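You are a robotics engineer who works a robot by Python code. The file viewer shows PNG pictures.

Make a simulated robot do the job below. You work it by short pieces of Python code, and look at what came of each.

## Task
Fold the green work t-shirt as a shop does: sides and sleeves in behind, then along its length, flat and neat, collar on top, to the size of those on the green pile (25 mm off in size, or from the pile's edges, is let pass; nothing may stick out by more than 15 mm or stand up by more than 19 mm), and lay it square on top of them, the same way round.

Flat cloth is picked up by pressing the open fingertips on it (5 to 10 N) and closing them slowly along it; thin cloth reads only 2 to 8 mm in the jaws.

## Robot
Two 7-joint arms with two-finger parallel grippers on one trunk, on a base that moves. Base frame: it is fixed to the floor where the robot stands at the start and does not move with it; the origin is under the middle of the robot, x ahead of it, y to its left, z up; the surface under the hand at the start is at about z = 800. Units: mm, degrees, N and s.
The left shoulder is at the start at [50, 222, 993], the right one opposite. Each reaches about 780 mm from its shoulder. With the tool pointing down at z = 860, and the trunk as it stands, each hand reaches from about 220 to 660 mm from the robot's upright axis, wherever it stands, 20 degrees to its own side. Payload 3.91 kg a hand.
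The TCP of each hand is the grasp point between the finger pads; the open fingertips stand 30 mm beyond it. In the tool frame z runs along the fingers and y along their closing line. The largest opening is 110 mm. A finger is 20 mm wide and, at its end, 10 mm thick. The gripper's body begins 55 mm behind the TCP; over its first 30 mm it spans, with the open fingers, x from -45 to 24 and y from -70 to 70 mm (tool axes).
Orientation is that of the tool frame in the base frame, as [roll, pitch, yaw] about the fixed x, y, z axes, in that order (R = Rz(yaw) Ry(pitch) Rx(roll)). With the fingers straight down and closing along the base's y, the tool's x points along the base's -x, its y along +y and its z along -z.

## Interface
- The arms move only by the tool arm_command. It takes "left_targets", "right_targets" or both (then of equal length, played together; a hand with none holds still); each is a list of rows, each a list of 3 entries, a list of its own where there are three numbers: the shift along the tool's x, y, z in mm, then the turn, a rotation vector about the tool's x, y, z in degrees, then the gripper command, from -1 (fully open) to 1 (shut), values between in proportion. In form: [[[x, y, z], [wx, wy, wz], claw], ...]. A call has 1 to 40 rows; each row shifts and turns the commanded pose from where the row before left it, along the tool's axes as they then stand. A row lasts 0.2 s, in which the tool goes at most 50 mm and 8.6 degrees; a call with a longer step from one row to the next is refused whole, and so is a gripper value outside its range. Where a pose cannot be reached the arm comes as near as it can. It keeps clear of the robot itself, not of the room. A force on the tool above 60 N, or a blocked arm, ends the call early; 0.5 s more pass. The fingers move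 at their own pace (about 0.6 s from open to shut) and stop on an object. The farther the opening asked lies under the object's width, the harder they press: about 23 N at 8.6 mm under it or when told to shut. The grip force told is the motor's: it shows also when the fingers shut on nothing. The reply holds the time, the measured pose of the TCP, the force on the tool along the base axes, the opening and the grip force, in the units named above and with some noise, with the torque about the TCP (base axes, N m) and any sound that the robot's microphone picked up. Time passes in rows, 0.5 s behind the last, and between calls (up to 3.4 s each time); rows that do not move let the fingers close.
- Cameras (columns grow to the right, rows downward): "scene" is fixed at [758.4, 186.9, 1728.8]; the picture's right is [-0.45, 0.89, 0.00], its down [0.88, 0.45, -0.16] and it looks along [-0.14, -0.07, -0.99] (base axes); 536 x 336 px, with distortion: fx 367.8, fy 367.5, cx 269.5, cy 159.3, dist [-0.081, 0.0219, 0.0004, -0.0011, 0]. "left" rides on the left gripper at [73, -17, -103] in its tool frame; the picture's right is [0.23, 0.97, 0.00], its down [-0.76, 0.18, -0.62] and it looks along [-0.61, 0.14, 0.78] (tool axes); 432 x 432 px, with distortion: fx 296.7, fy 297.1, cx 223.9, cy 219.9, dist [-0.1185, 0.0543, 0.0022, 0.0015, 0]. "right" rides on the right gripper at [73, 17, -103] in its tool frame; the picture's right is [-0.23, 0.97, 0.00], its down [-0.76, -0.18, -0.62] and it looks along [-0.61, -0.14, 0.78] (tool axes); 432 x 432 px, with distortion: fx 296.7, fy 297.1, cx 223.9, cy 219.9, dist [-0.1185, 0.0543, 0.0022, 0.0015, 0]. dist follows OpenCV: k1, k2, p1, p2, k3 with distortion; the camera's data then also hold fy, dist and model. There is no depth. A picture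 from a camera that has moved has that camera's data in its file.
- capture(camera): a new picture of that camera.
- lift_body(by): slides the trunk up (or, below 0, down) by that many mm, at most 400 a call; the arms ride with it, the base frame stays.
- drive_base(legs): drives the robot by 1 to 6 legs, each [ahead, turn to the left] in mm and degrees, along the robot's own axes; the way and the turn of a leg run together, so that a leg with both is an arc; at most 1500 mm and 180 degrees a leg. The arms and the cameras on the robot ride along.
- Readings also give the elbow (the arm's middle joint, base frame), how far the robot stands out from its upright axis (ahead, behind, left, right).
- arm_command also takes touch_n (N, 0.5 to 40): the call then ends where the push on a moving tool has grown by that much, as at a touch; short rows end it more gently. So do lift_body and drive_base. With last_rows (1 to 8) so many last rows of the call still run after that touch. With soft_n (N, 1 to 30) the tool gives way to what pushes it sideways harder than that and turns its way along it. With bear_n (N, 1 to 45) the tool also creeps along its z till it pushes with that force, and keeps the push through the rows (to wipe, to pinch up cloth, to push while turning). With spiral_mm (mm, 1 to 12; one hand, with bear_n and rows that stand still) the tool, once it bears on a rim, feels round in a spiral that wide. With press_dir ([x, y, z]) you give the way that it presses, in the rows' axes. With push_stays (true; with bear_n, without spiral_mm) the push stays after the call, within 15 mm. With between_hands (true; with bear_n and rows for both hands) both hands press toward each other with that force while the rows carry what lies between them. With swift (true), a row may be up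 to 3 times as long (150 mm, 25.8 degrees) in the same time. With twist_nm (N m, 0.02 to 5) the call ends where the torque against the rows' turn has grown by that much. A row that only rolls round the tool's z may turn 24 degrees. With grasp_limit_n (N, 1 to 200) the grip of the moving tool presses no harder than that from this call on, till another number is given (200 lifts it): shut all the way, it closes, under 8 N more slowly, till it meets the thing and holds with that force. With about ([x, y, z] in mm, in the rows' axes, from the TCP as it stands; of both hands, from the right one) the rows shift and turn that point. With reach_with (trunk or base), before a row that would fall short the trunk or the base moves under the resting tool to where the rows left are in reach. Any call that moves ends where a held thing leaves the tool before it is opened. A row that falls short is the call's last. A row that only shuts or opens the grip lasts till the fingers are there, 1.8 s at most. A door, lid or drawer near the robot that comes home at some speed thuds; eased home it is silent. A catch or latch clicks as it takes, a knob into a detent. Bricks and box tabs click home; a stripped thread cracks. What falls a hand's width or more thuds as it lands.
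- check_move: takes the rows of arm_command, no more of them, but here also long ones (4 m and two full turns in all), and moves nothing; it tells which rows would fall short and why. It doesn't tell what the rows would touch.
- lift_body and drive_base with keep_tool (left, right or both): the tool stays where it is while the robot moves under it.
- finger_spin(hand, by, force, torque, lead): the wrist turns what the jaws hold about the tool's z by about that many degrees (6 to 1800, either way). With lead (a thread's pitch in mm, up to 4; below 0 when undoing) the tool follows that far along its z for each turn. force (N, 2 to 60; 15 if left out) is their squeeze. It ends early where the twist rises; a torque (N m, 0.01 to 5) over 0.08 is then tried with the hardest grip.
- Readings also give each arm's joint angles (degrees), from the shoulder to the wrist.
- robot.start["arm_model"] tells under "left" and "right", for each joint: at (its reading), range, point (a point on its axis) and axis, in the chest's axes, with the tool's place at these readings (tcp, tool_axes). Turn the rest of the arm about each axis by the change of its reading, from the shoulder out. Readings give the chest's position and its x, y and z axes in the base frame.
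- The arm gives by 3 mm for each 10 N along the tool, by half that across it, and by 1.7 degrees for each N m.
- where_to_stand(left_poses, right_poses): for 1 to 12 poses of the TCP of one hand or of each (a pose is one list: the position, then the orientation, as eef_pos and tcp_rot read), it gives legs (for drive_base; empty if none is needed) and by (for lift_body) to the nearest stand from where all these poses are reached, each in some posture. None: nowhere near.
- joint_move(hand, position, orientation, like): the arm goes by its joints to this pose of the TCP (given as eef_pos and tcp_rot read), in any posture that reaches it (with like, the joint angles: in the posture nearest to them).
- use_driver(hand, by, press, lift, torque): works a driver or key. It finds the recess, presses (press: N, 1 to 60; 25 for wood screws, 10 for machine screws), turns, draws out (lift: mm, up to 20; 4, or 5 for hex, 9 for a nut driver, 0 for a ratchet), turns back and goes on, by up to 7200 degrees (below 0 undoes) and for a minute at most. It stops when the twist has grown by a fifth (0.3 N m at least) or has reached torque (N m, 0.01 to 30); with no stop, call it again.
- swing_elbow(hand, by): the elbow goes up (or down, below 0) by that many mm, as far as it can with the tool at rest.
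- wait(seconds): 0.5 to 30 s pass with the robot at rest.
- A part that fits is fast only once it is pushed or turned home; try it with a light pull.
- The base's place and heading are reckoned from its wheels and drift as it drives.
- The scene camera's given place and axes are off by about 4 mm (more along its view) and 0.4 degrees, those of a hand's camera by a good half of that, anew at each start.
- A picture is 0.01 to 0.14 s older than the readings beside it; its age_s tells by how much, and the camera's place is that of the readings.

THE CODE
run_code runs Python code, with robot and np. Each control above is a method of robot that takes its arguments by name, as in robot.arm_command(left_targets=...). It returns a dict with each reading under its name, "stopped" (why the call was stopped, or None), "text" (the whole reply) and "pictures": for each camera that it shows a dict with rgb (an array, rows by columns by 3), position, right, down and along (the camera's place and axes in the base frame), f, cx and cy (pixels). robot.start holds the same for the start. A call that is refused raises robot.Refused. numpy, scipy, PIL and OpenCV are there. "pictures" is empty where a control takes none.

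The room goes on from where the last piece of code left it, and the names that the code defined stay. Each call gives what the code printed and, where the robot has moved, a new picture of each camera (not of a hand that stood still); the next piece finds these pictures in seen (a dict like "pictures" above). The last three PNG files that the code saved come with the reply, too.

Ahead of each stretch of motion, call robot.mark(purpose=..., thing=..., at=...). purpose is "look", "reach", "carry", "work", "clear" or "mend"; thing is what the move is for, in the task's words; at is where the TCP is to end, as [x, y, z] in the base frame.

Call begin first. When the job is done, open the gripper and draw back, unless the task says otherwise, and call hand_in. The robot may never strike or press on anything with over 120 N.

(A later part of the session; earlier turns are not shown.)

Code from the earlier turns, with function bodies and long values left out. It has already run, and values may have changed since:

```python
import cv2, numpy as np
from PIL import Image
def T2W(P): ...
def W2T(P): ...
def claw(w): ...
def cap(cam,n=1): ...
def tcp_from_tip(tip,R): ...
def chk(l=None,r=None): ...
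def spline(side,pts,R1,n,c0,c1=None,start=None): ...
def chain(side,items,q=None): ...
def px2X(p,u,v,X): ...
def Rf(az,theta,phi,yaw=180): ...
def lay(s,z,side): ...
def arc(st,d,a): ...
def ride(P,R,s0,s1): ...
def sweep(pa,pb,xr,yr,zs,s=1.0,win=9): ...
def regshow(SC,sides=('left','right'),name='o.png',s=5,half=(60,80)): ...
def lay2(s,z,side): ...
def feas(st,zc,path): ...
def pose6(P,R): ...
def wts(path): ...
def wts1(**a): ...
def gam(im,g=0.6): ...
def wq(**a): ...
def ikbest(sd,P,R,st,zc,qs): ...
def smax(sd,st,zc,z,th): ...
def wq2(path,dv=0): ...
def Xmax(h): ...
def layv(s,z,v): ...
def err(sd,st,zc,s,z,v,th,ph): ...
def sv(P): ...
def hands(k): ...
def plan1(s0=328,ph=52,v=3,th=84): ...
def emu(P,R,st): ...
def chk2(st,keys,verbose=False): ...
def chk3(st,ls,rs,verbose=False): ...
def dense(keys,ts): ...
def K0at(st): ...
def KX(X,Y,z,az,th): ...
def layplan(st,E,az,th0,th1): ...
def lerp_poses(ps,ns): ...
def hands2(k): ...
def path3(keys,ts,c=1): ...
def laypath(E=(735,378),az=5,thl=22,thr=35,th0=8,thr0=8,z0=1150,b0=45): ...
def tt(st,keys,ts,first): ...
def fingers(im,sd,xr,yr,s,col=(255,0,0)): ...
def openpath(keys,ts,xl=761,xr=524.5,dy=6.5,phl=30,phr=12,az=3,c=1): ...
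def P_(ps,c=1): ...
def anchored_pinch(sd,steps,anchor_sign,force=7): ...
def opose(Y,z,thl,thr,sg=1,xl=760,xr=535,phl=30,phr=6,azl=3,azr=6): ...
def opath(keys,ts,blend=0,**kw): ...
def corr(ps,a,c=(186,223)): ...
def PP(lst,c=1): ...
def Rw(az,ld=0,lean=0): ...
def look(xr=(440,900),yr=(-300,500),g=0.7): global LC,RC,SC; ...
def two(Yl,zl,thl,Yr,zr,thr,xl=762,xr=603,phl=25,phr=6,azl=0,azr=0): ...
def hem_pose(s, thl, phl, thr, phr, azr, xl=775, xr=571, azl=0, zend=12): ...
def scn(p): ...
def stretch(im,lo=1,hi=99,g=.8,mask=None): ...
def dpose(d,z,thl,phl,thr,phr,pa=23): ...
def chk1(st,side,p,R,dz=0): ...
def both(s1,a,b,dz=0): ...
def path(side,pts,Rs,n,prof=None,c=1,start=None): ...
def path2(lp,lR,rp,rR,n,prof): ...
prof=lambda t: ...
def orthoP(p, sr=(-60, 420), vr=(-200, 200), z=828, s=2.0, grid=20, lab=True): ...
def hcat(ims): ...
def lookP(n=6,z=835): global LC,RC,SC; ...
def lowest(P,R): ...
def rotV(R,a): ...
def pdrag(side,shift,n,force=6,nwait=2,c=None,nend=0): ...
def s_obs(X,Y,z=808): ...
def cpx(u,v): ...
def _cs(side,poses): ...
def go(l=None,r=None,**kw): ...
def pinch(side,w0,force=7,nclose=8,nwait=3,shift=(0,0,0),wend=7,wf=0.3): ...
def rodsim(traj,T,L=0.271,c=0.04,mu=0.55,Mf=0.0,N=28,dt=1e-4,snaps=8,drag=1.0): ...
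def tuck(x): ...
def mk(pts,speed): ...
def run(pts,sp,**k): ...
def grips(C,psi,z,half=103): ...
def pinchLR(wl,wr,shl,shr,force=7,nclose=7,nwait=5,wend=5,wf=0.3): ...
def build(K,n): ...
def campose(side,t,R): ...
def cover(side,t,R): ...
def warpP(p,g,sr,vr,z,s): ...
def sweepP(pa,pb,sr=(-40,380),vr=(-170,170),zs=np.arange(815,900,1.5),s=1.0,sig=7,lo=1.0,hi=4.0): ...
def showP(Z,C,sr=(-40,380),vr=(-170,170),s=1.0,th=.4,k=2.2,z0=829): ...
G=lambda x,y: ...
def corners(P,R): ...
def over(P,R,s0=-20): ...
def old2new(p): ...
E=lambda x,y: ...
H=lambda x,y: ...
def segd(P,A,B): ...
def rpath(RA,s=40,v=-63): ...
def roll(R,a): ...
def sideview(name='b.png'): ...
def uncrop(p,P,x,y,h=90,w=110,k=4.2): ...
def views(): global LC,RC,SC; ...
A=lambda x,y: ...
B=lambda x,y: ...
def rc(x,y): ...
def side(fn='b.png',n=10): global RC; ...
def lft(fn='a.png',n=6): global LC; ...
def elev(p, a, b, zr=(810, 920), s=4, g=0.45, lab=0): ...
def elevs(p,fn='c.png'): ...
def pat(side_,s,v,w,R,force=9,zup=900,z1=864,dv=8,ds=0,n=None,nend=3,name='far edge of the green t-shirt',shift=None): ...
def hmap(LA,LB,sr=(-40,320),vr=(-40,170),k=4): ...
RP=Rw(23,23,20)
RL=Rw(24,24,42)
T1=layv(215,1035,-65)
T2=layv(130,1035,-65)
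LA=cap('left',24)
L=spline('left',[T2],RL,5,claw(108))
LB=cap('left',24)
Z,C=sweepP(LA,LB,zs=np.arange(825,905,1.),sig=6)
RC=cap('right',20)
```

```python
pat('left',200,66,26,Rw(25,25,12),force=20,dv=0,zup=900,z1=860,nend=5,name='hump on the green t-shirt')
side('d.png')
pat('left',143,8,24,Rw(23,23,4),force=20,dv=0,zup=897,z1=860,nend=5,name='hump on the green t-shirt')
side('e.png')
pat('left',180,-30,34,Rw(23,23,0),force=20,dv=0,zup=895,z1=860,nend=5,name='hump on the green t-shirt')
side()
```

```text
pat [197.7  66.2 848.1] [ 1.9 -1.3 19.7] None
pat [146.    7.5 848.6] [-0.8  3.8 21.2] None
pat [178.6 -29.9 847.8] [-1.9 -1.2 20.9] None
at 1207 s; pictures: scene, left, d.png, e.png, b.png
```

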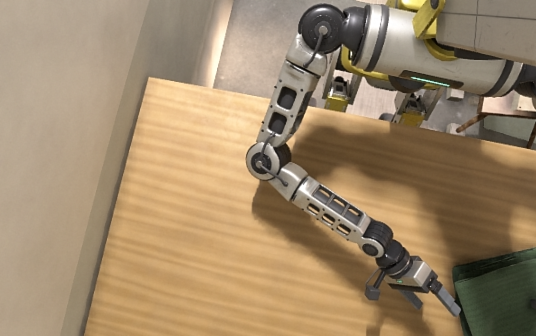

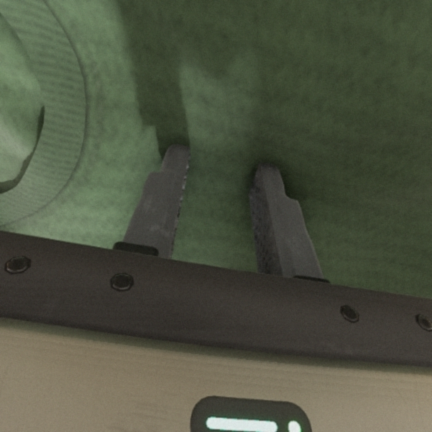

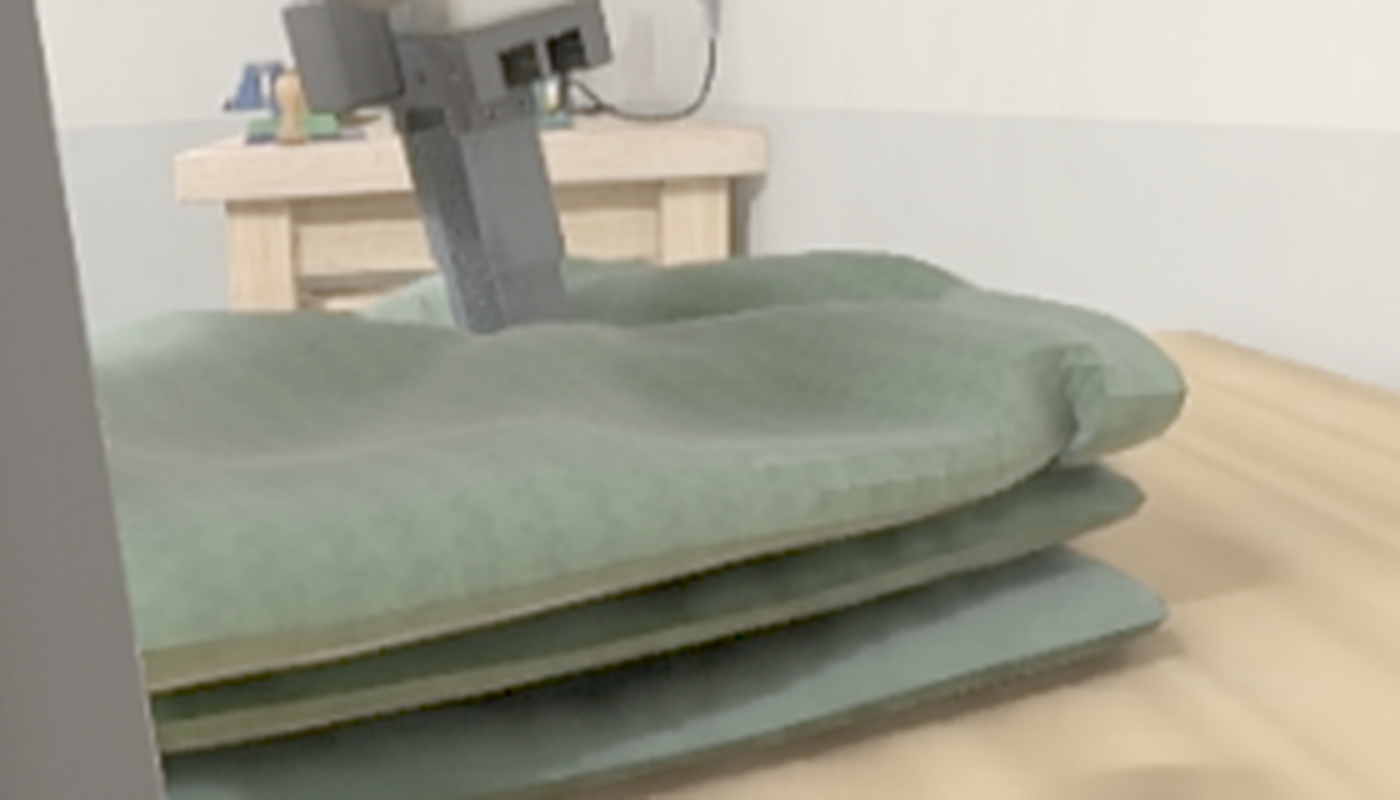

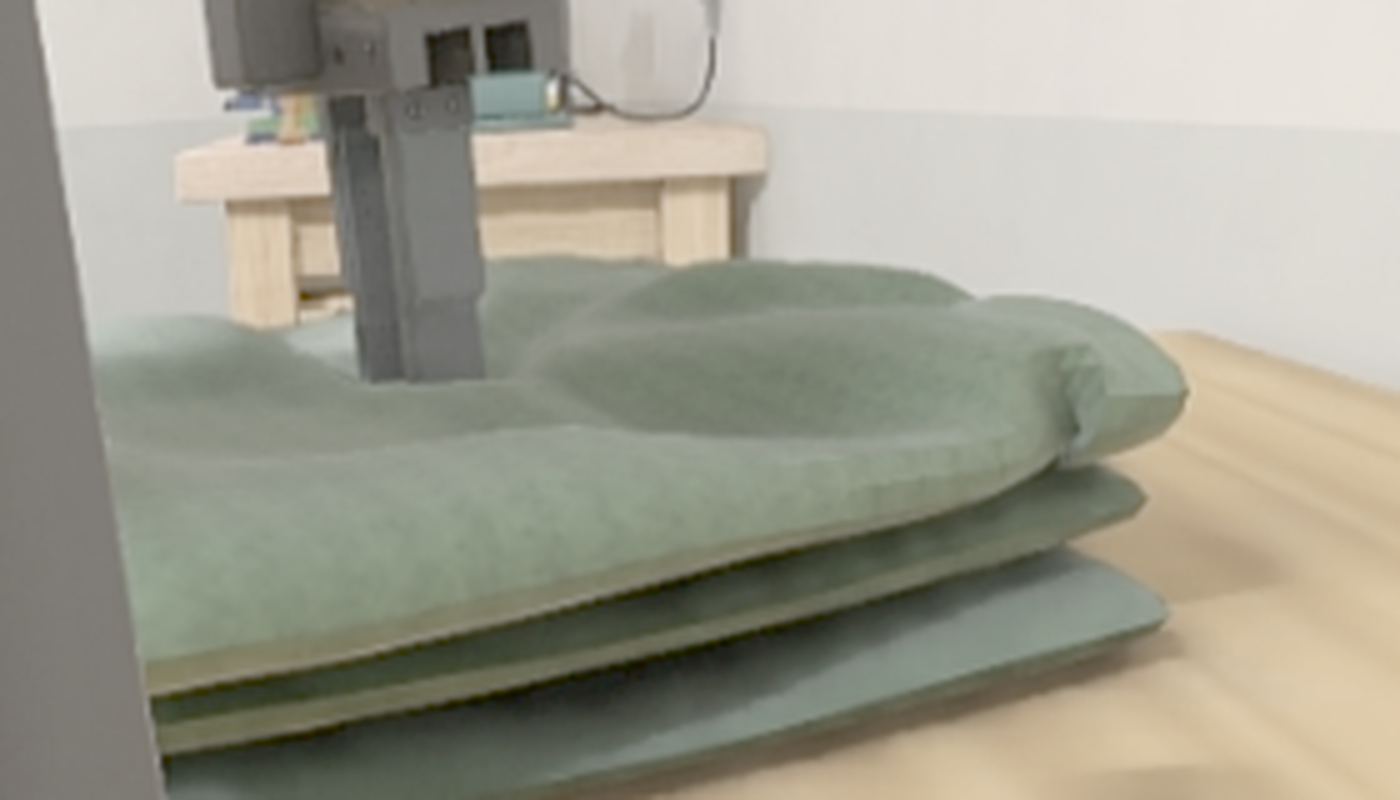

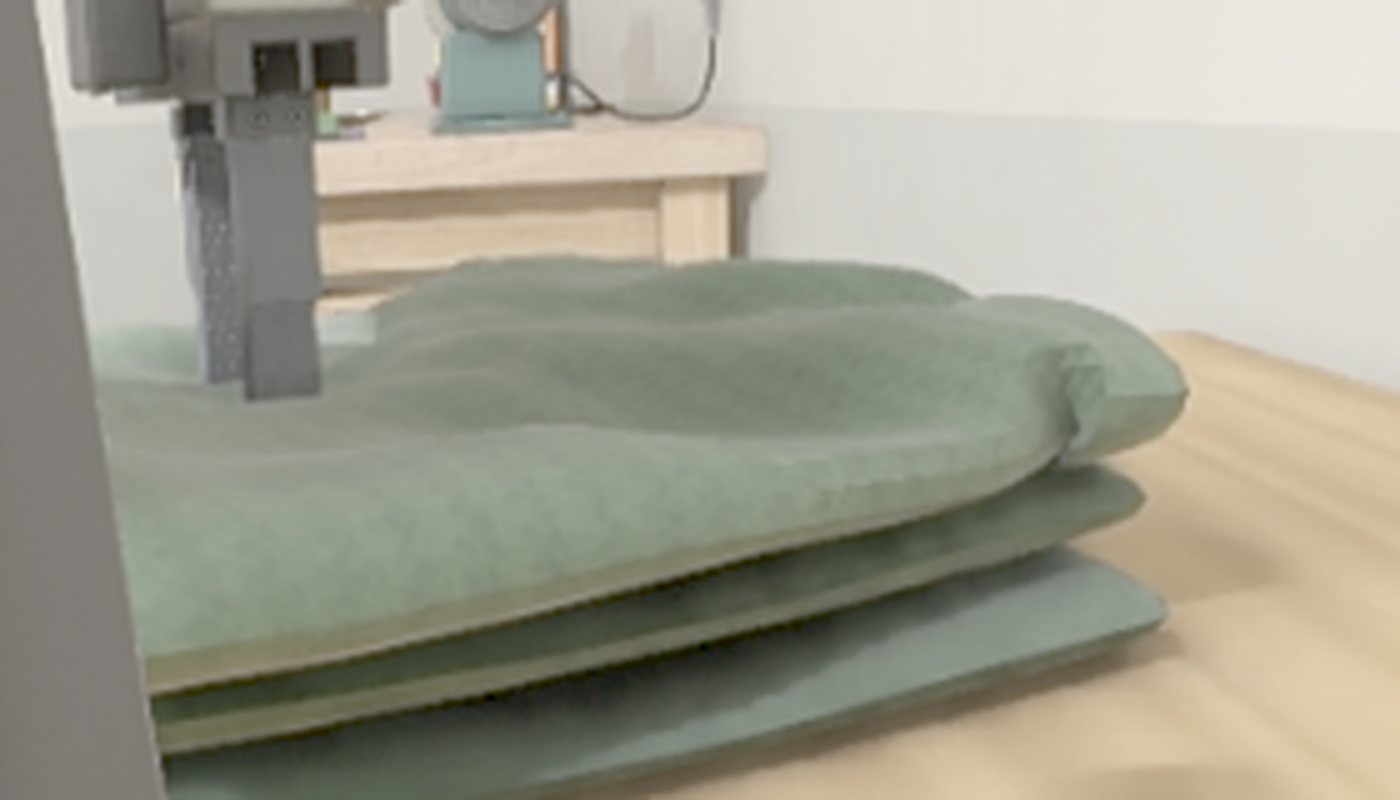

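```python
RL=Rw(24,24,42);T1=layv(195,1030,-55);T2=layv(115,1030,-55)
robot.mark(purpose='look',thing='green t-shirt on the pile',at=T2W(tcp_from_tip(T2,RL)).tolist())
L=spline('left',[layv(180,895,-32),layv(187,970,-42),T1],RL,12,claw(34),claw(108))
if chk(L): o=go(L)
LA=cap('left',24)
L=spline('left',[T2],RL,5,claw(108))
if chk(L): o=go(L)
LB=cap('left',24);LC=LB
Z,C=sweepP(LA,LB,zs=np.arange(825,905,1.),sig=6)
Image.fromarray(showP(Z,C,k=3,z0=839,th=.35)).save('c.png')
Image.fromarray(np.hstack([gam(LA['rgb'][:300],.6),gam(LB['rgb'][:300],.6)])).resize((1728,600),Image.LANCZOS).save('a.png')
RC=cap('right',20);elevs(RC,'b.png')
```

```text
L (np.float64(18.1), np.float64(4.18))
every row is in reach
stopped: None t 1210.0
  left [ 801.1  638.3 1042. ] F [ 2.3 -0.2  1.4] w 108.0 gf 0.0 elb [ 468.  733. 1065.] q [  63.   82.  -38.  119.   63.  -91. -126.]
  right [886.2 344.9 901.7] F [-2.9  0.6  0.3] w 98.7 gf 0.1 elb [645. -62. 918.] q [  56.   14.  -72.   89. -157.   22.  106.]
  stand [353.5 220.3  -0.9] chest [277.5, 310.1, 1075.8]
L (np.float64(19.1), np.float64(0.17))
every row is in reach
stopped: None t 1211.3
  left [ 831.3  564.6 1051.7] F [ 1.8 -0.2  0. ] w 108.0 gf 0.0 elb [ 555.  698. 1042.] q [  71.   63.  -42.  118.   54. -106. -120.]
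  right [886.2 344.9 901.6] F [-3.6  0.8  0. ] w 98.7 gf 0.0 elb [645. -62. 918.] q [  56.   14.  -72.   89. -157.   22.  106.]
  stand [353.5 220.3  -0.9] chest [277.5, 310.0, 1075.8]
at 1211 s; pictures: scene, left, c.png, a.png, b.png
```

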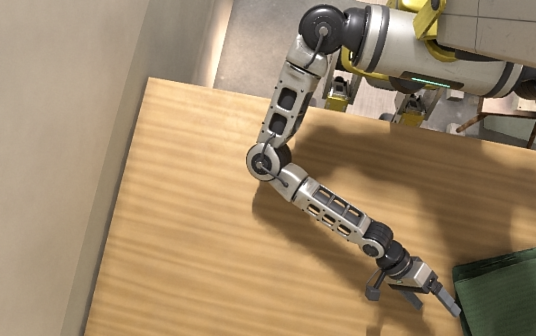

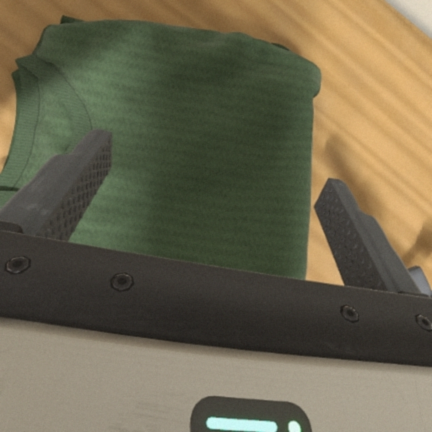

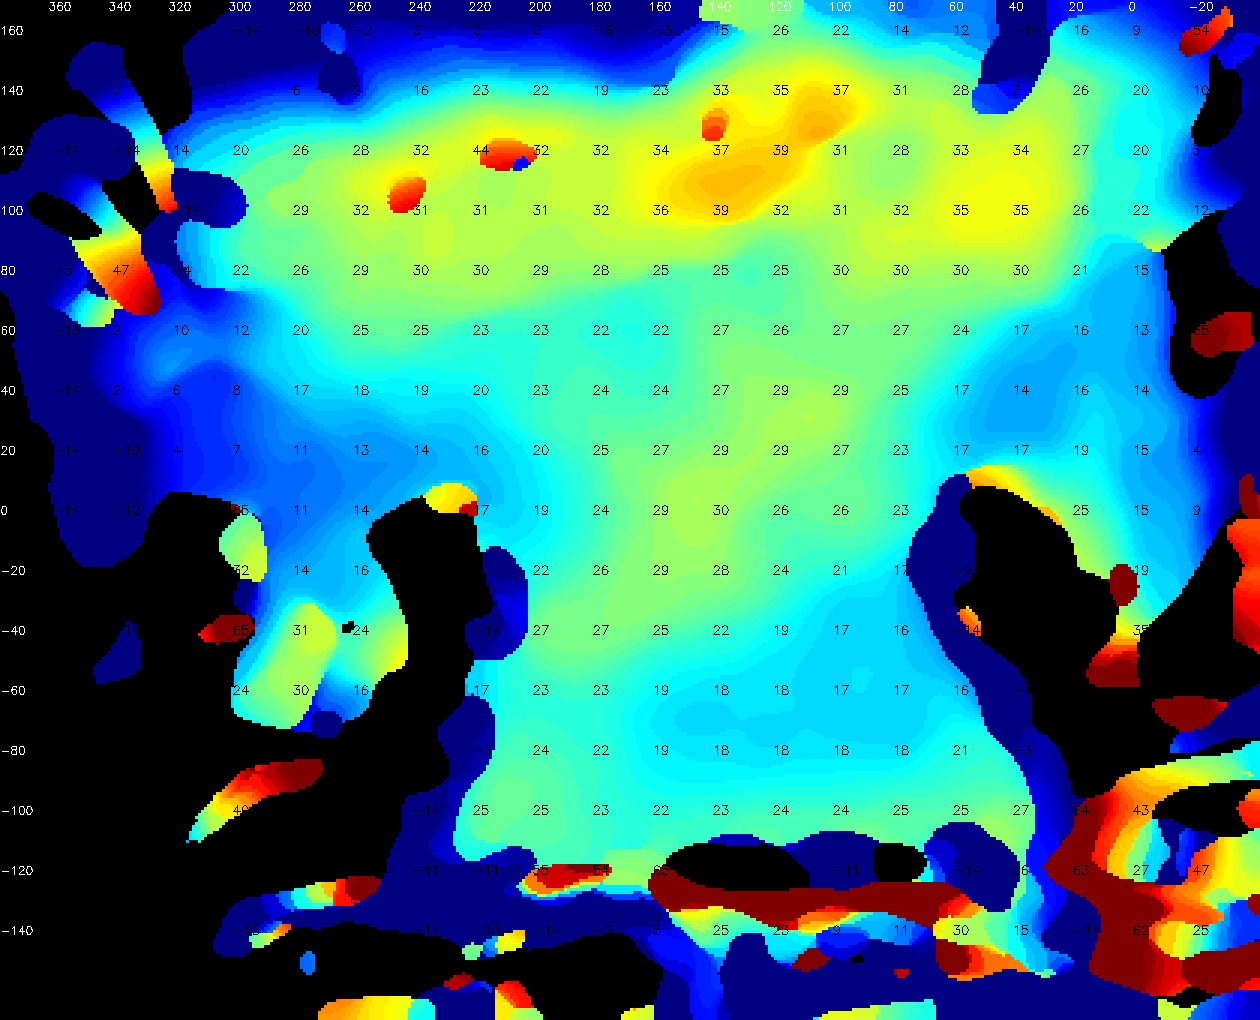

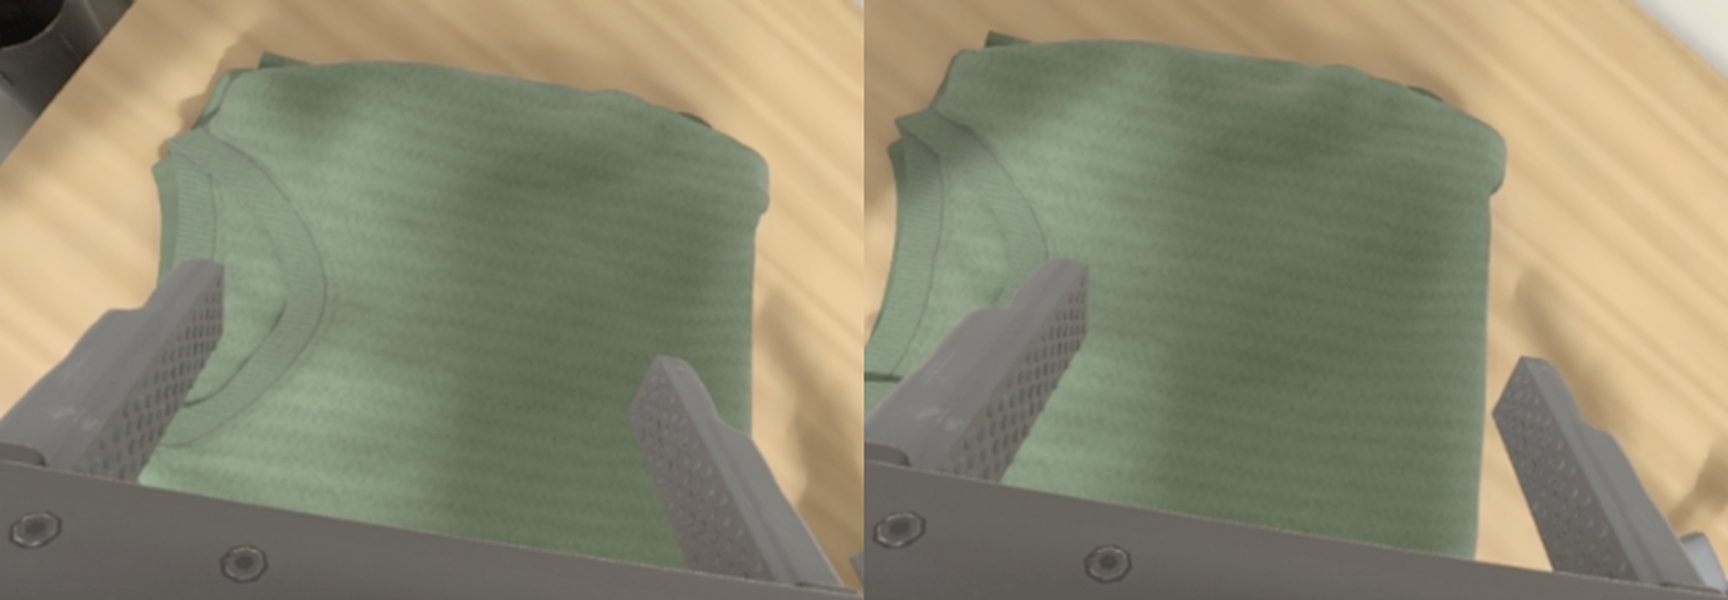

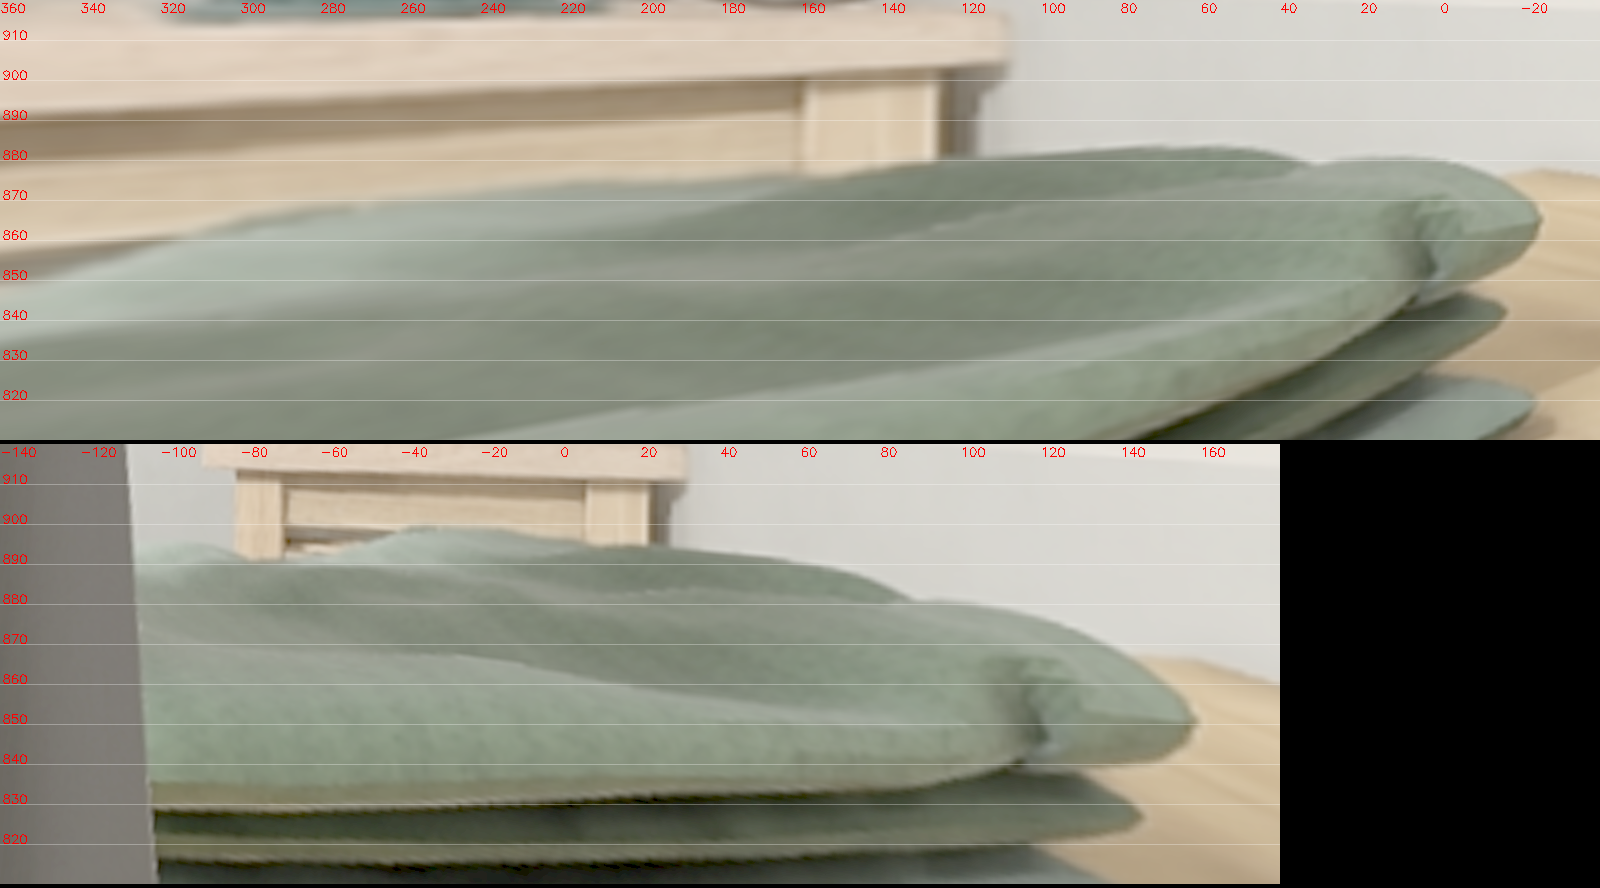

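```python
pat('left',125,124,20,Rw(57,57,21),force=24,dv=-3,zup=910,z1=862,nend=24,name='hump on the green t-shirt',n=15)
side('d.png');lft()
RL=Rw(30,28,30);T1=layv(130,925,100)
robot.mark(purpose='clear',thing='green t-shirt',at=T2W(tcp_from_tip(T1,RL)).tolist())
L=spline('left',[layv(125,885,120),T1],RL,8,claw(20),claw(50))
if chk(L): o=go(L)
side();LC=cap('left',10)
Image.fromarray(gam(orthoP(LC,sr=(-30,260),vr=(40,180),z=868,s=5,grid=10),.55)).save('c.png')
```

```text
pat [125.1 124.6 852.2] [ 0.4  2.5 24.1] None
L (np.float64(11.7), np.float64(4.22))
every row is in reach
stopped: None t 1223.8
  left [972.7 641.1 937.4] F [ 3.1  0.4 -0.1] w 49.9 gf 0.1 elb [ 620.  642. 1015.] q [  70.   46.  -47.   67.   47.  -87. -140.]
  right [886.2 344.8 901.8] F [-2.2  0.4  0.1] w 98.7 gf 0.0 elb [645. -62. 918.] q [  56.   14.  -72.   89. -157.   22.  106.]
  stand [353.4 220.4  -0.9] chest [277.5, 310.1, 1075.8]
at 1224 s; pictures: scene, left, a.png, b.png, c.png
```

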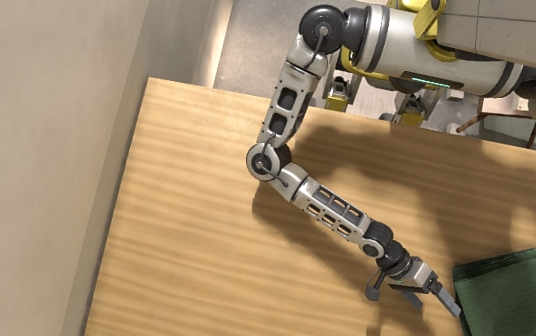

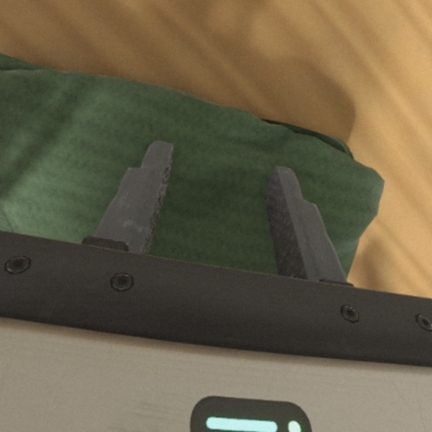

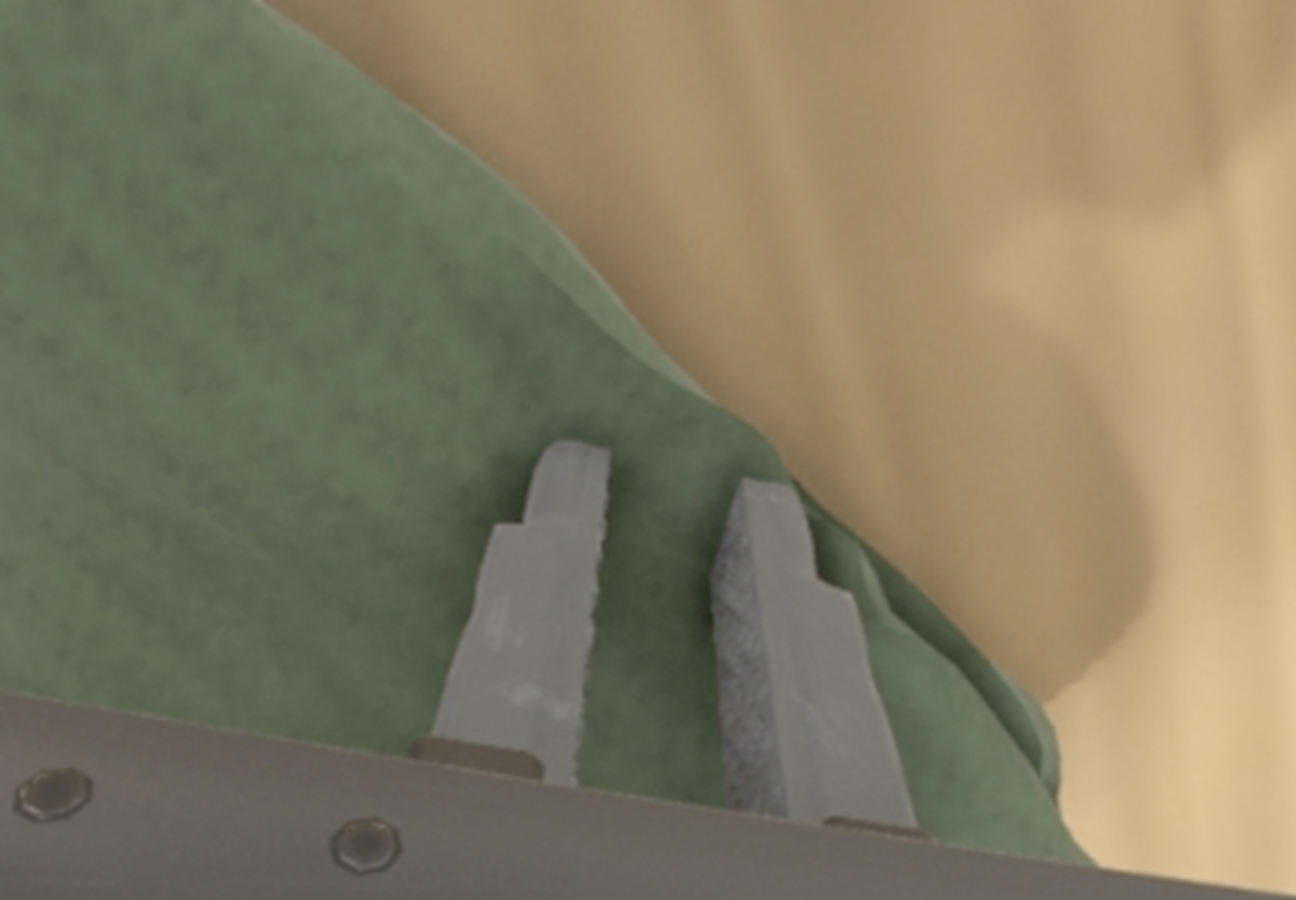

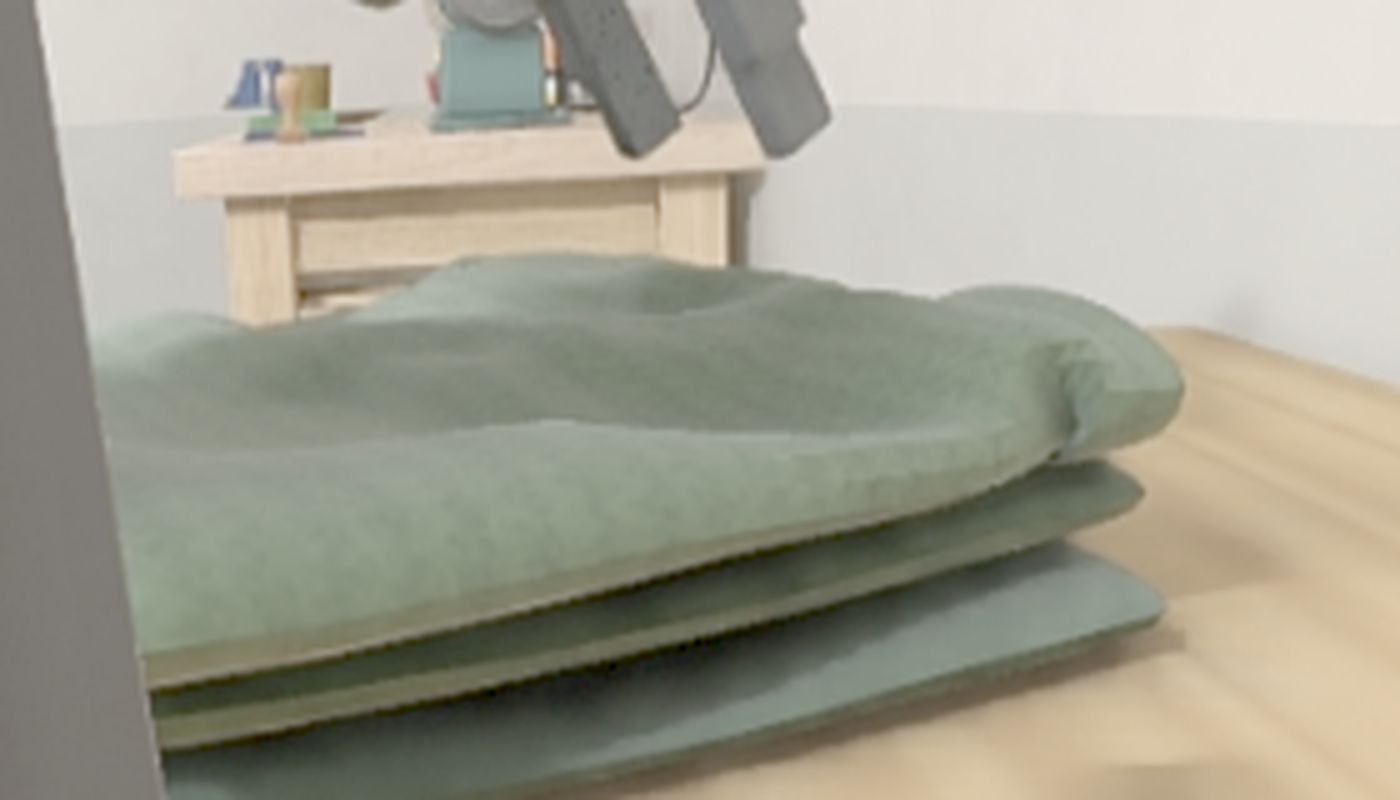

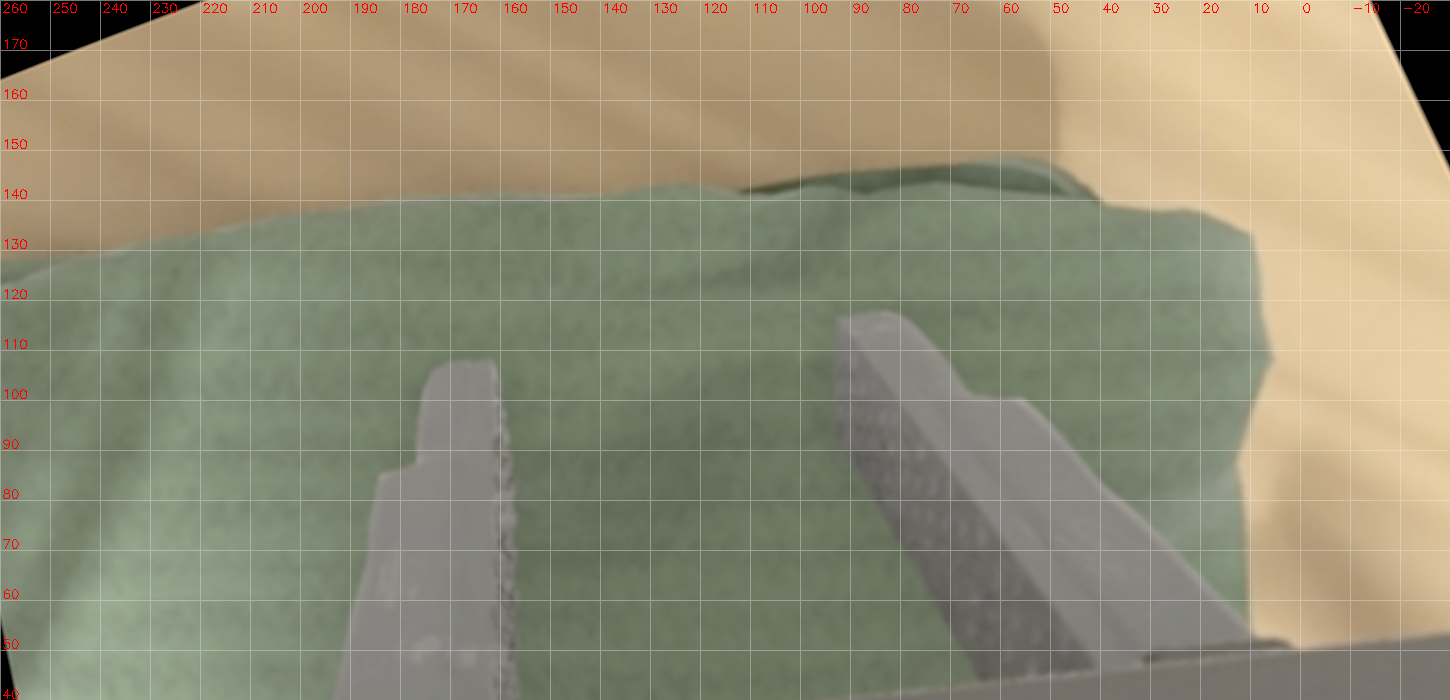

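```python
pat('left',34,119,12,Rw(23,23,20),force=24,dv=0,zup=905,z1=862,nend=26,name='far fold corner of the green t-shirt',n=9)
side('d.png')
RL=Rw(24,24,30);T1=layv(95,925,95)
robot.mark(purpose='clear',thing='green t-shirt',at=T2W(tcp_from_tip(T1,RL)).tolist())
L=spline('left',[layv(38,888,116),T1],RL,8,claw(12),claw(30))
if chk(L): o=go(L)
side(n=16);elevs(RC,'c.png')
```

```text
pat [ 33.6 120.2 851. ] [ 0.   2.2 23.7] None
L (np.float64(16.0), np.float64(1.35))
every row is in reach
stopped: None t 1235.0
  left [981.3 607.8 934.6] F [ 0.2 -1.2  1.8] w 30.0 gf 0.0 elb [ 630.  628. 1010.] q [  70.   42.  -47.   68.   46.  -87. -143.]
  right [886.2 344.8 901.8] F [-3.8 -0.4  0.1] w 98.7 gf 0.0 elb [645. -62. 918.] q [  56.   14.  -72.   89. -157.   22.  106.]
  stand [353.5 220.3  -0.9] chest [277.4, 310.1, 1075.8]
at 1235 s; pictures: scene, left, d.png, b.png, c.png
```

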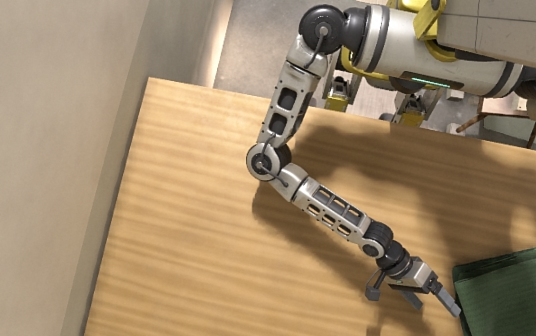

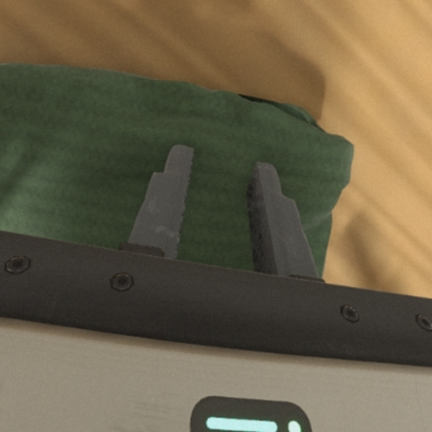

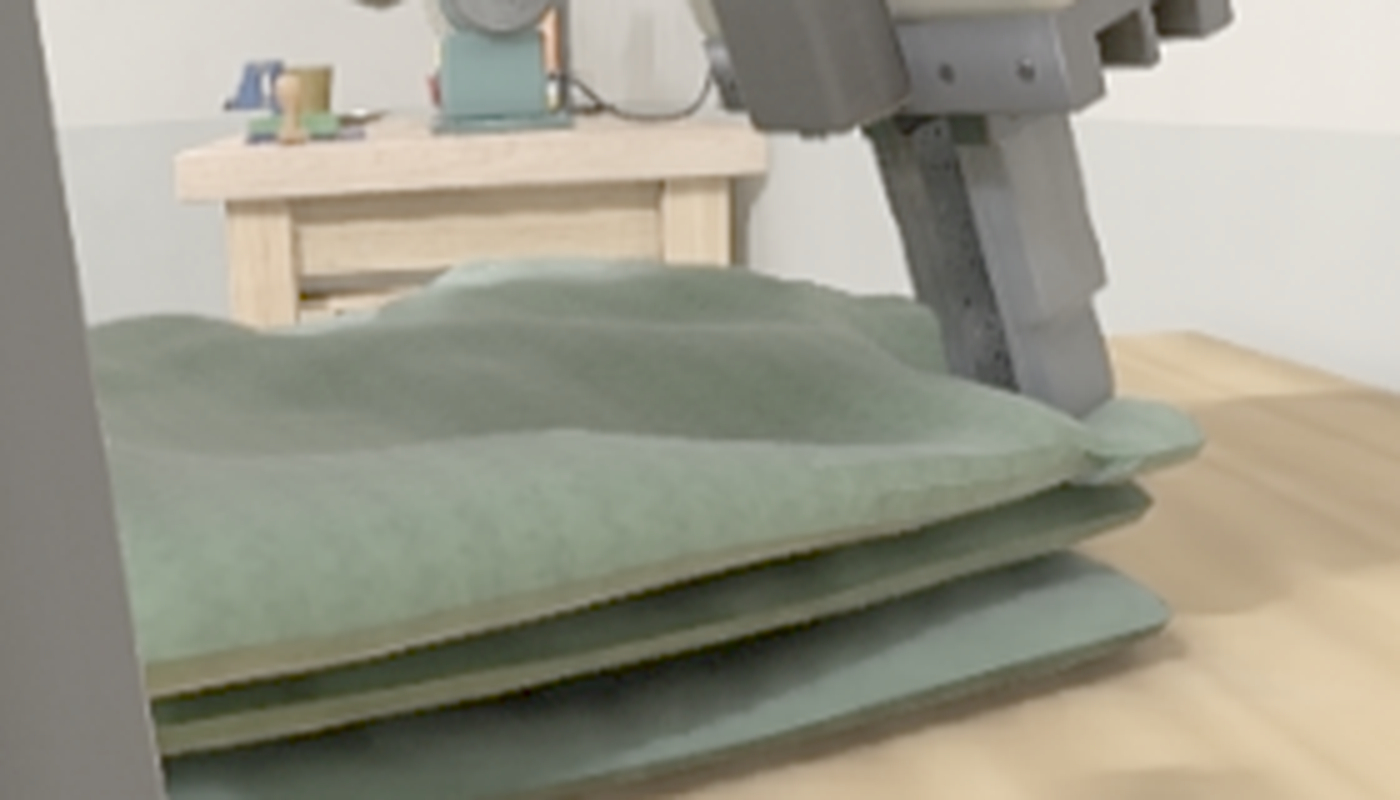

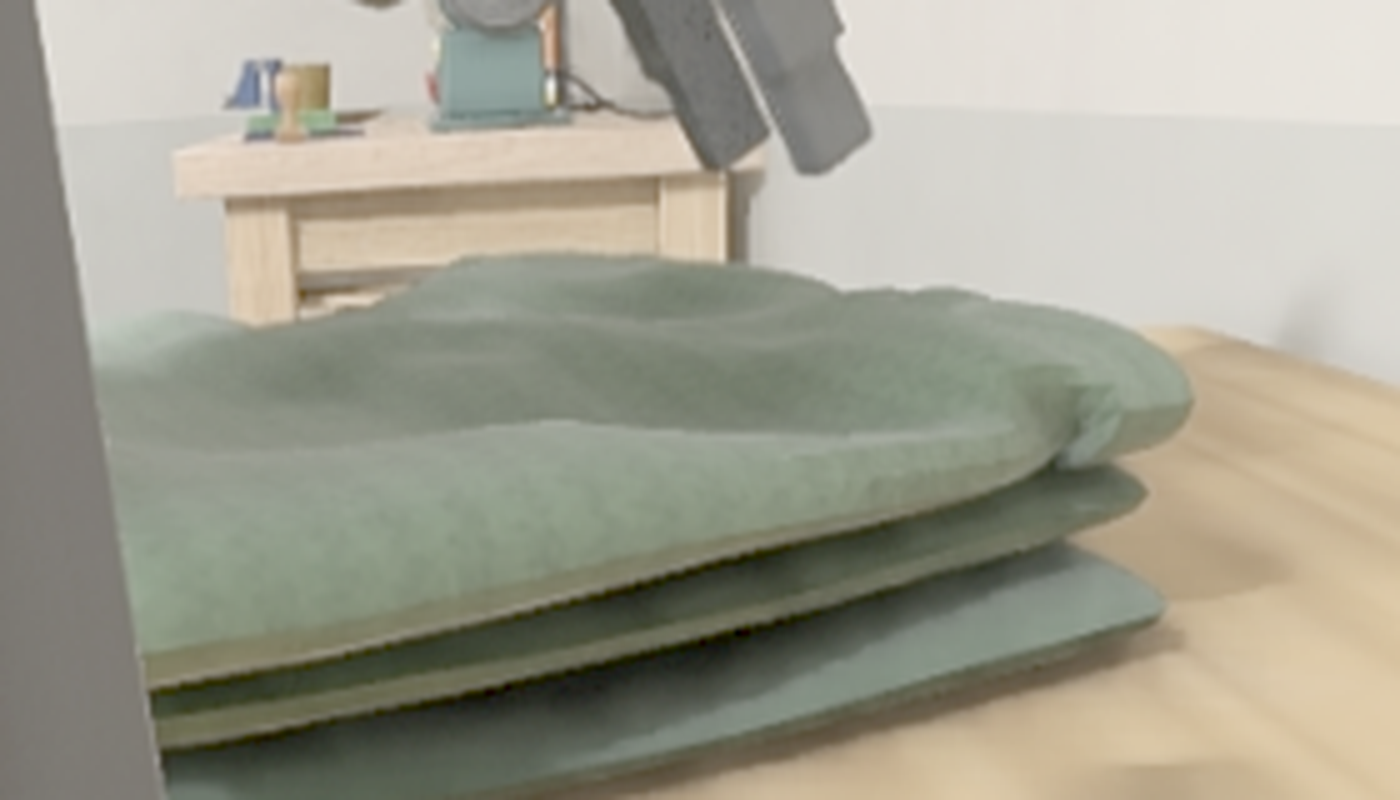

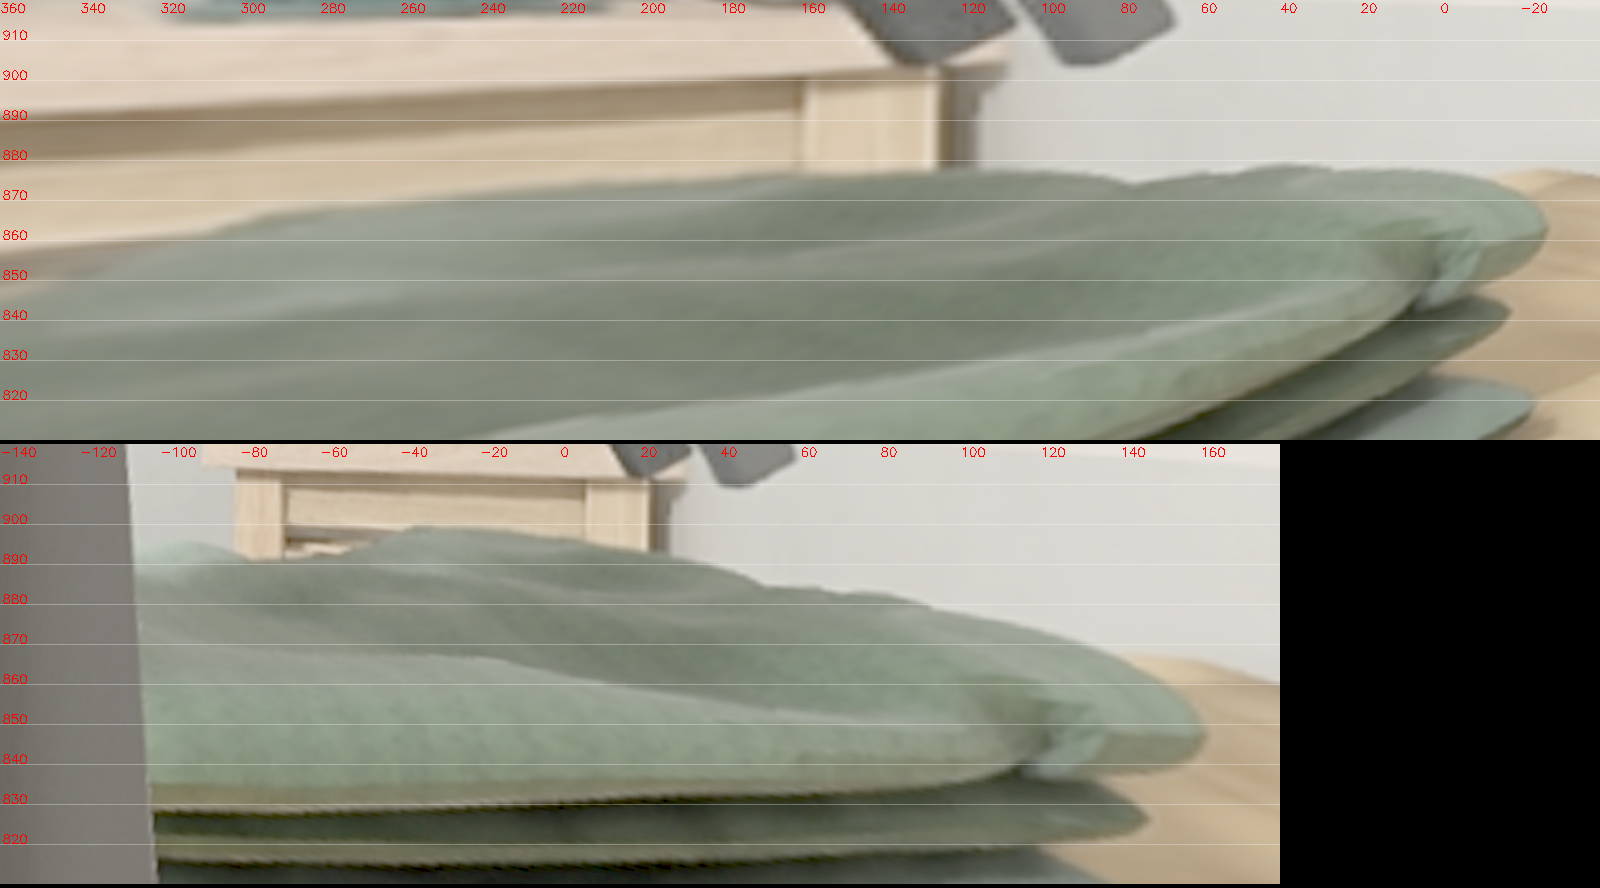

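```python
pat('left',161,110,20,Rw(25,25,17),force=22,dv=0,zup=905,z1=862,nend=24,name='hump on the green t-shirt',n=9)
RL=Rw(24,24,42);T1=layv(135,1030,-50);T2=layv(215,1030,-50)
robot.mark(purpose='look',thing='green t-shirt on the pile',at=T2W(tcp_from_tip(T2,RL)).tolist())
L=spline('left',[layv(160,895,105),layv(148,975,30),T1],RL,14,claw(20),claw(108))
if chk(L): o=go(L)
LA=cap('left',24)
L=spline('left',[T2],RL,5,claw(108))
if chk(L): o=go(L)
LB=cap('left',24);LC=LB
Z,C=sweepP(LA,LB,zs=np.arange(825,905,1.),sig=6)
Image.fromarray(showP(Z,C,k=3,z0=839,th=.35)).save('c.png')
Image.fromarray(gam(orthoP(LB,sr=(-60,400),vr=(-170,180),z=855,s=3),.7)).save('a.png')
RC=cap('right',20);elevs(RC,'b.png');print(sv(W2T(LA['position'])),sv(W2T(LB['position'])))
```

```text
pat [160.5 111.  851.3] [-0.4 -1.3 22.2] None
L (np.float64(23.2), np.float64(2.04))
every row is in reach
stopped: None t 1246.7
  left [ 829.5  585.8 1040.6] F [ 2.6 -0.  -0.2] w 108.4 gf 0.0 elb [ 540.  704. 1031.] q [  64.   65.  -36.  117.   54. -104. -124.]
  right [886.2 344.9 901.6] F [-5.1  0.8 -0.9] w 98.7 gf 0.1 elb [645. -62. 918.] q [  56.   14.  -72.   89. -157.   22.  106.]
  stand [353.5 220.3  -0.9] chest [277.5, 310.2, 1075.8]
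L (np.float64(19.3), np.float64(0.23))
every row is in reach
stopped: None t 1248.1
  left [ 796.6  658.  1052.8] F [ 0.9 -1.7  1. ] w 108.4 gf 0.1 elb [ 456.  736. 1066.] q [  56.   84.  -29.  117.   65.  -90. -130.]
  right [886.2 344.8 901.7] F [-4.5 -0.9 -0.8] w 98.7 gf 0.0 elb [645. -62. 918.] q [  56.   14.  -72.   89. -157.   22.  106.]
  stand [353.4 220.4  -0.9] chest [277.4, 310.1, 1075.8]
[ 150.29389492  -80.97342864 1167.4       ] [ 229.91166762  -84.98220276 1179.3       ]
at 1248 s; pictures: scene, left, c.png, a.png, b.png
```

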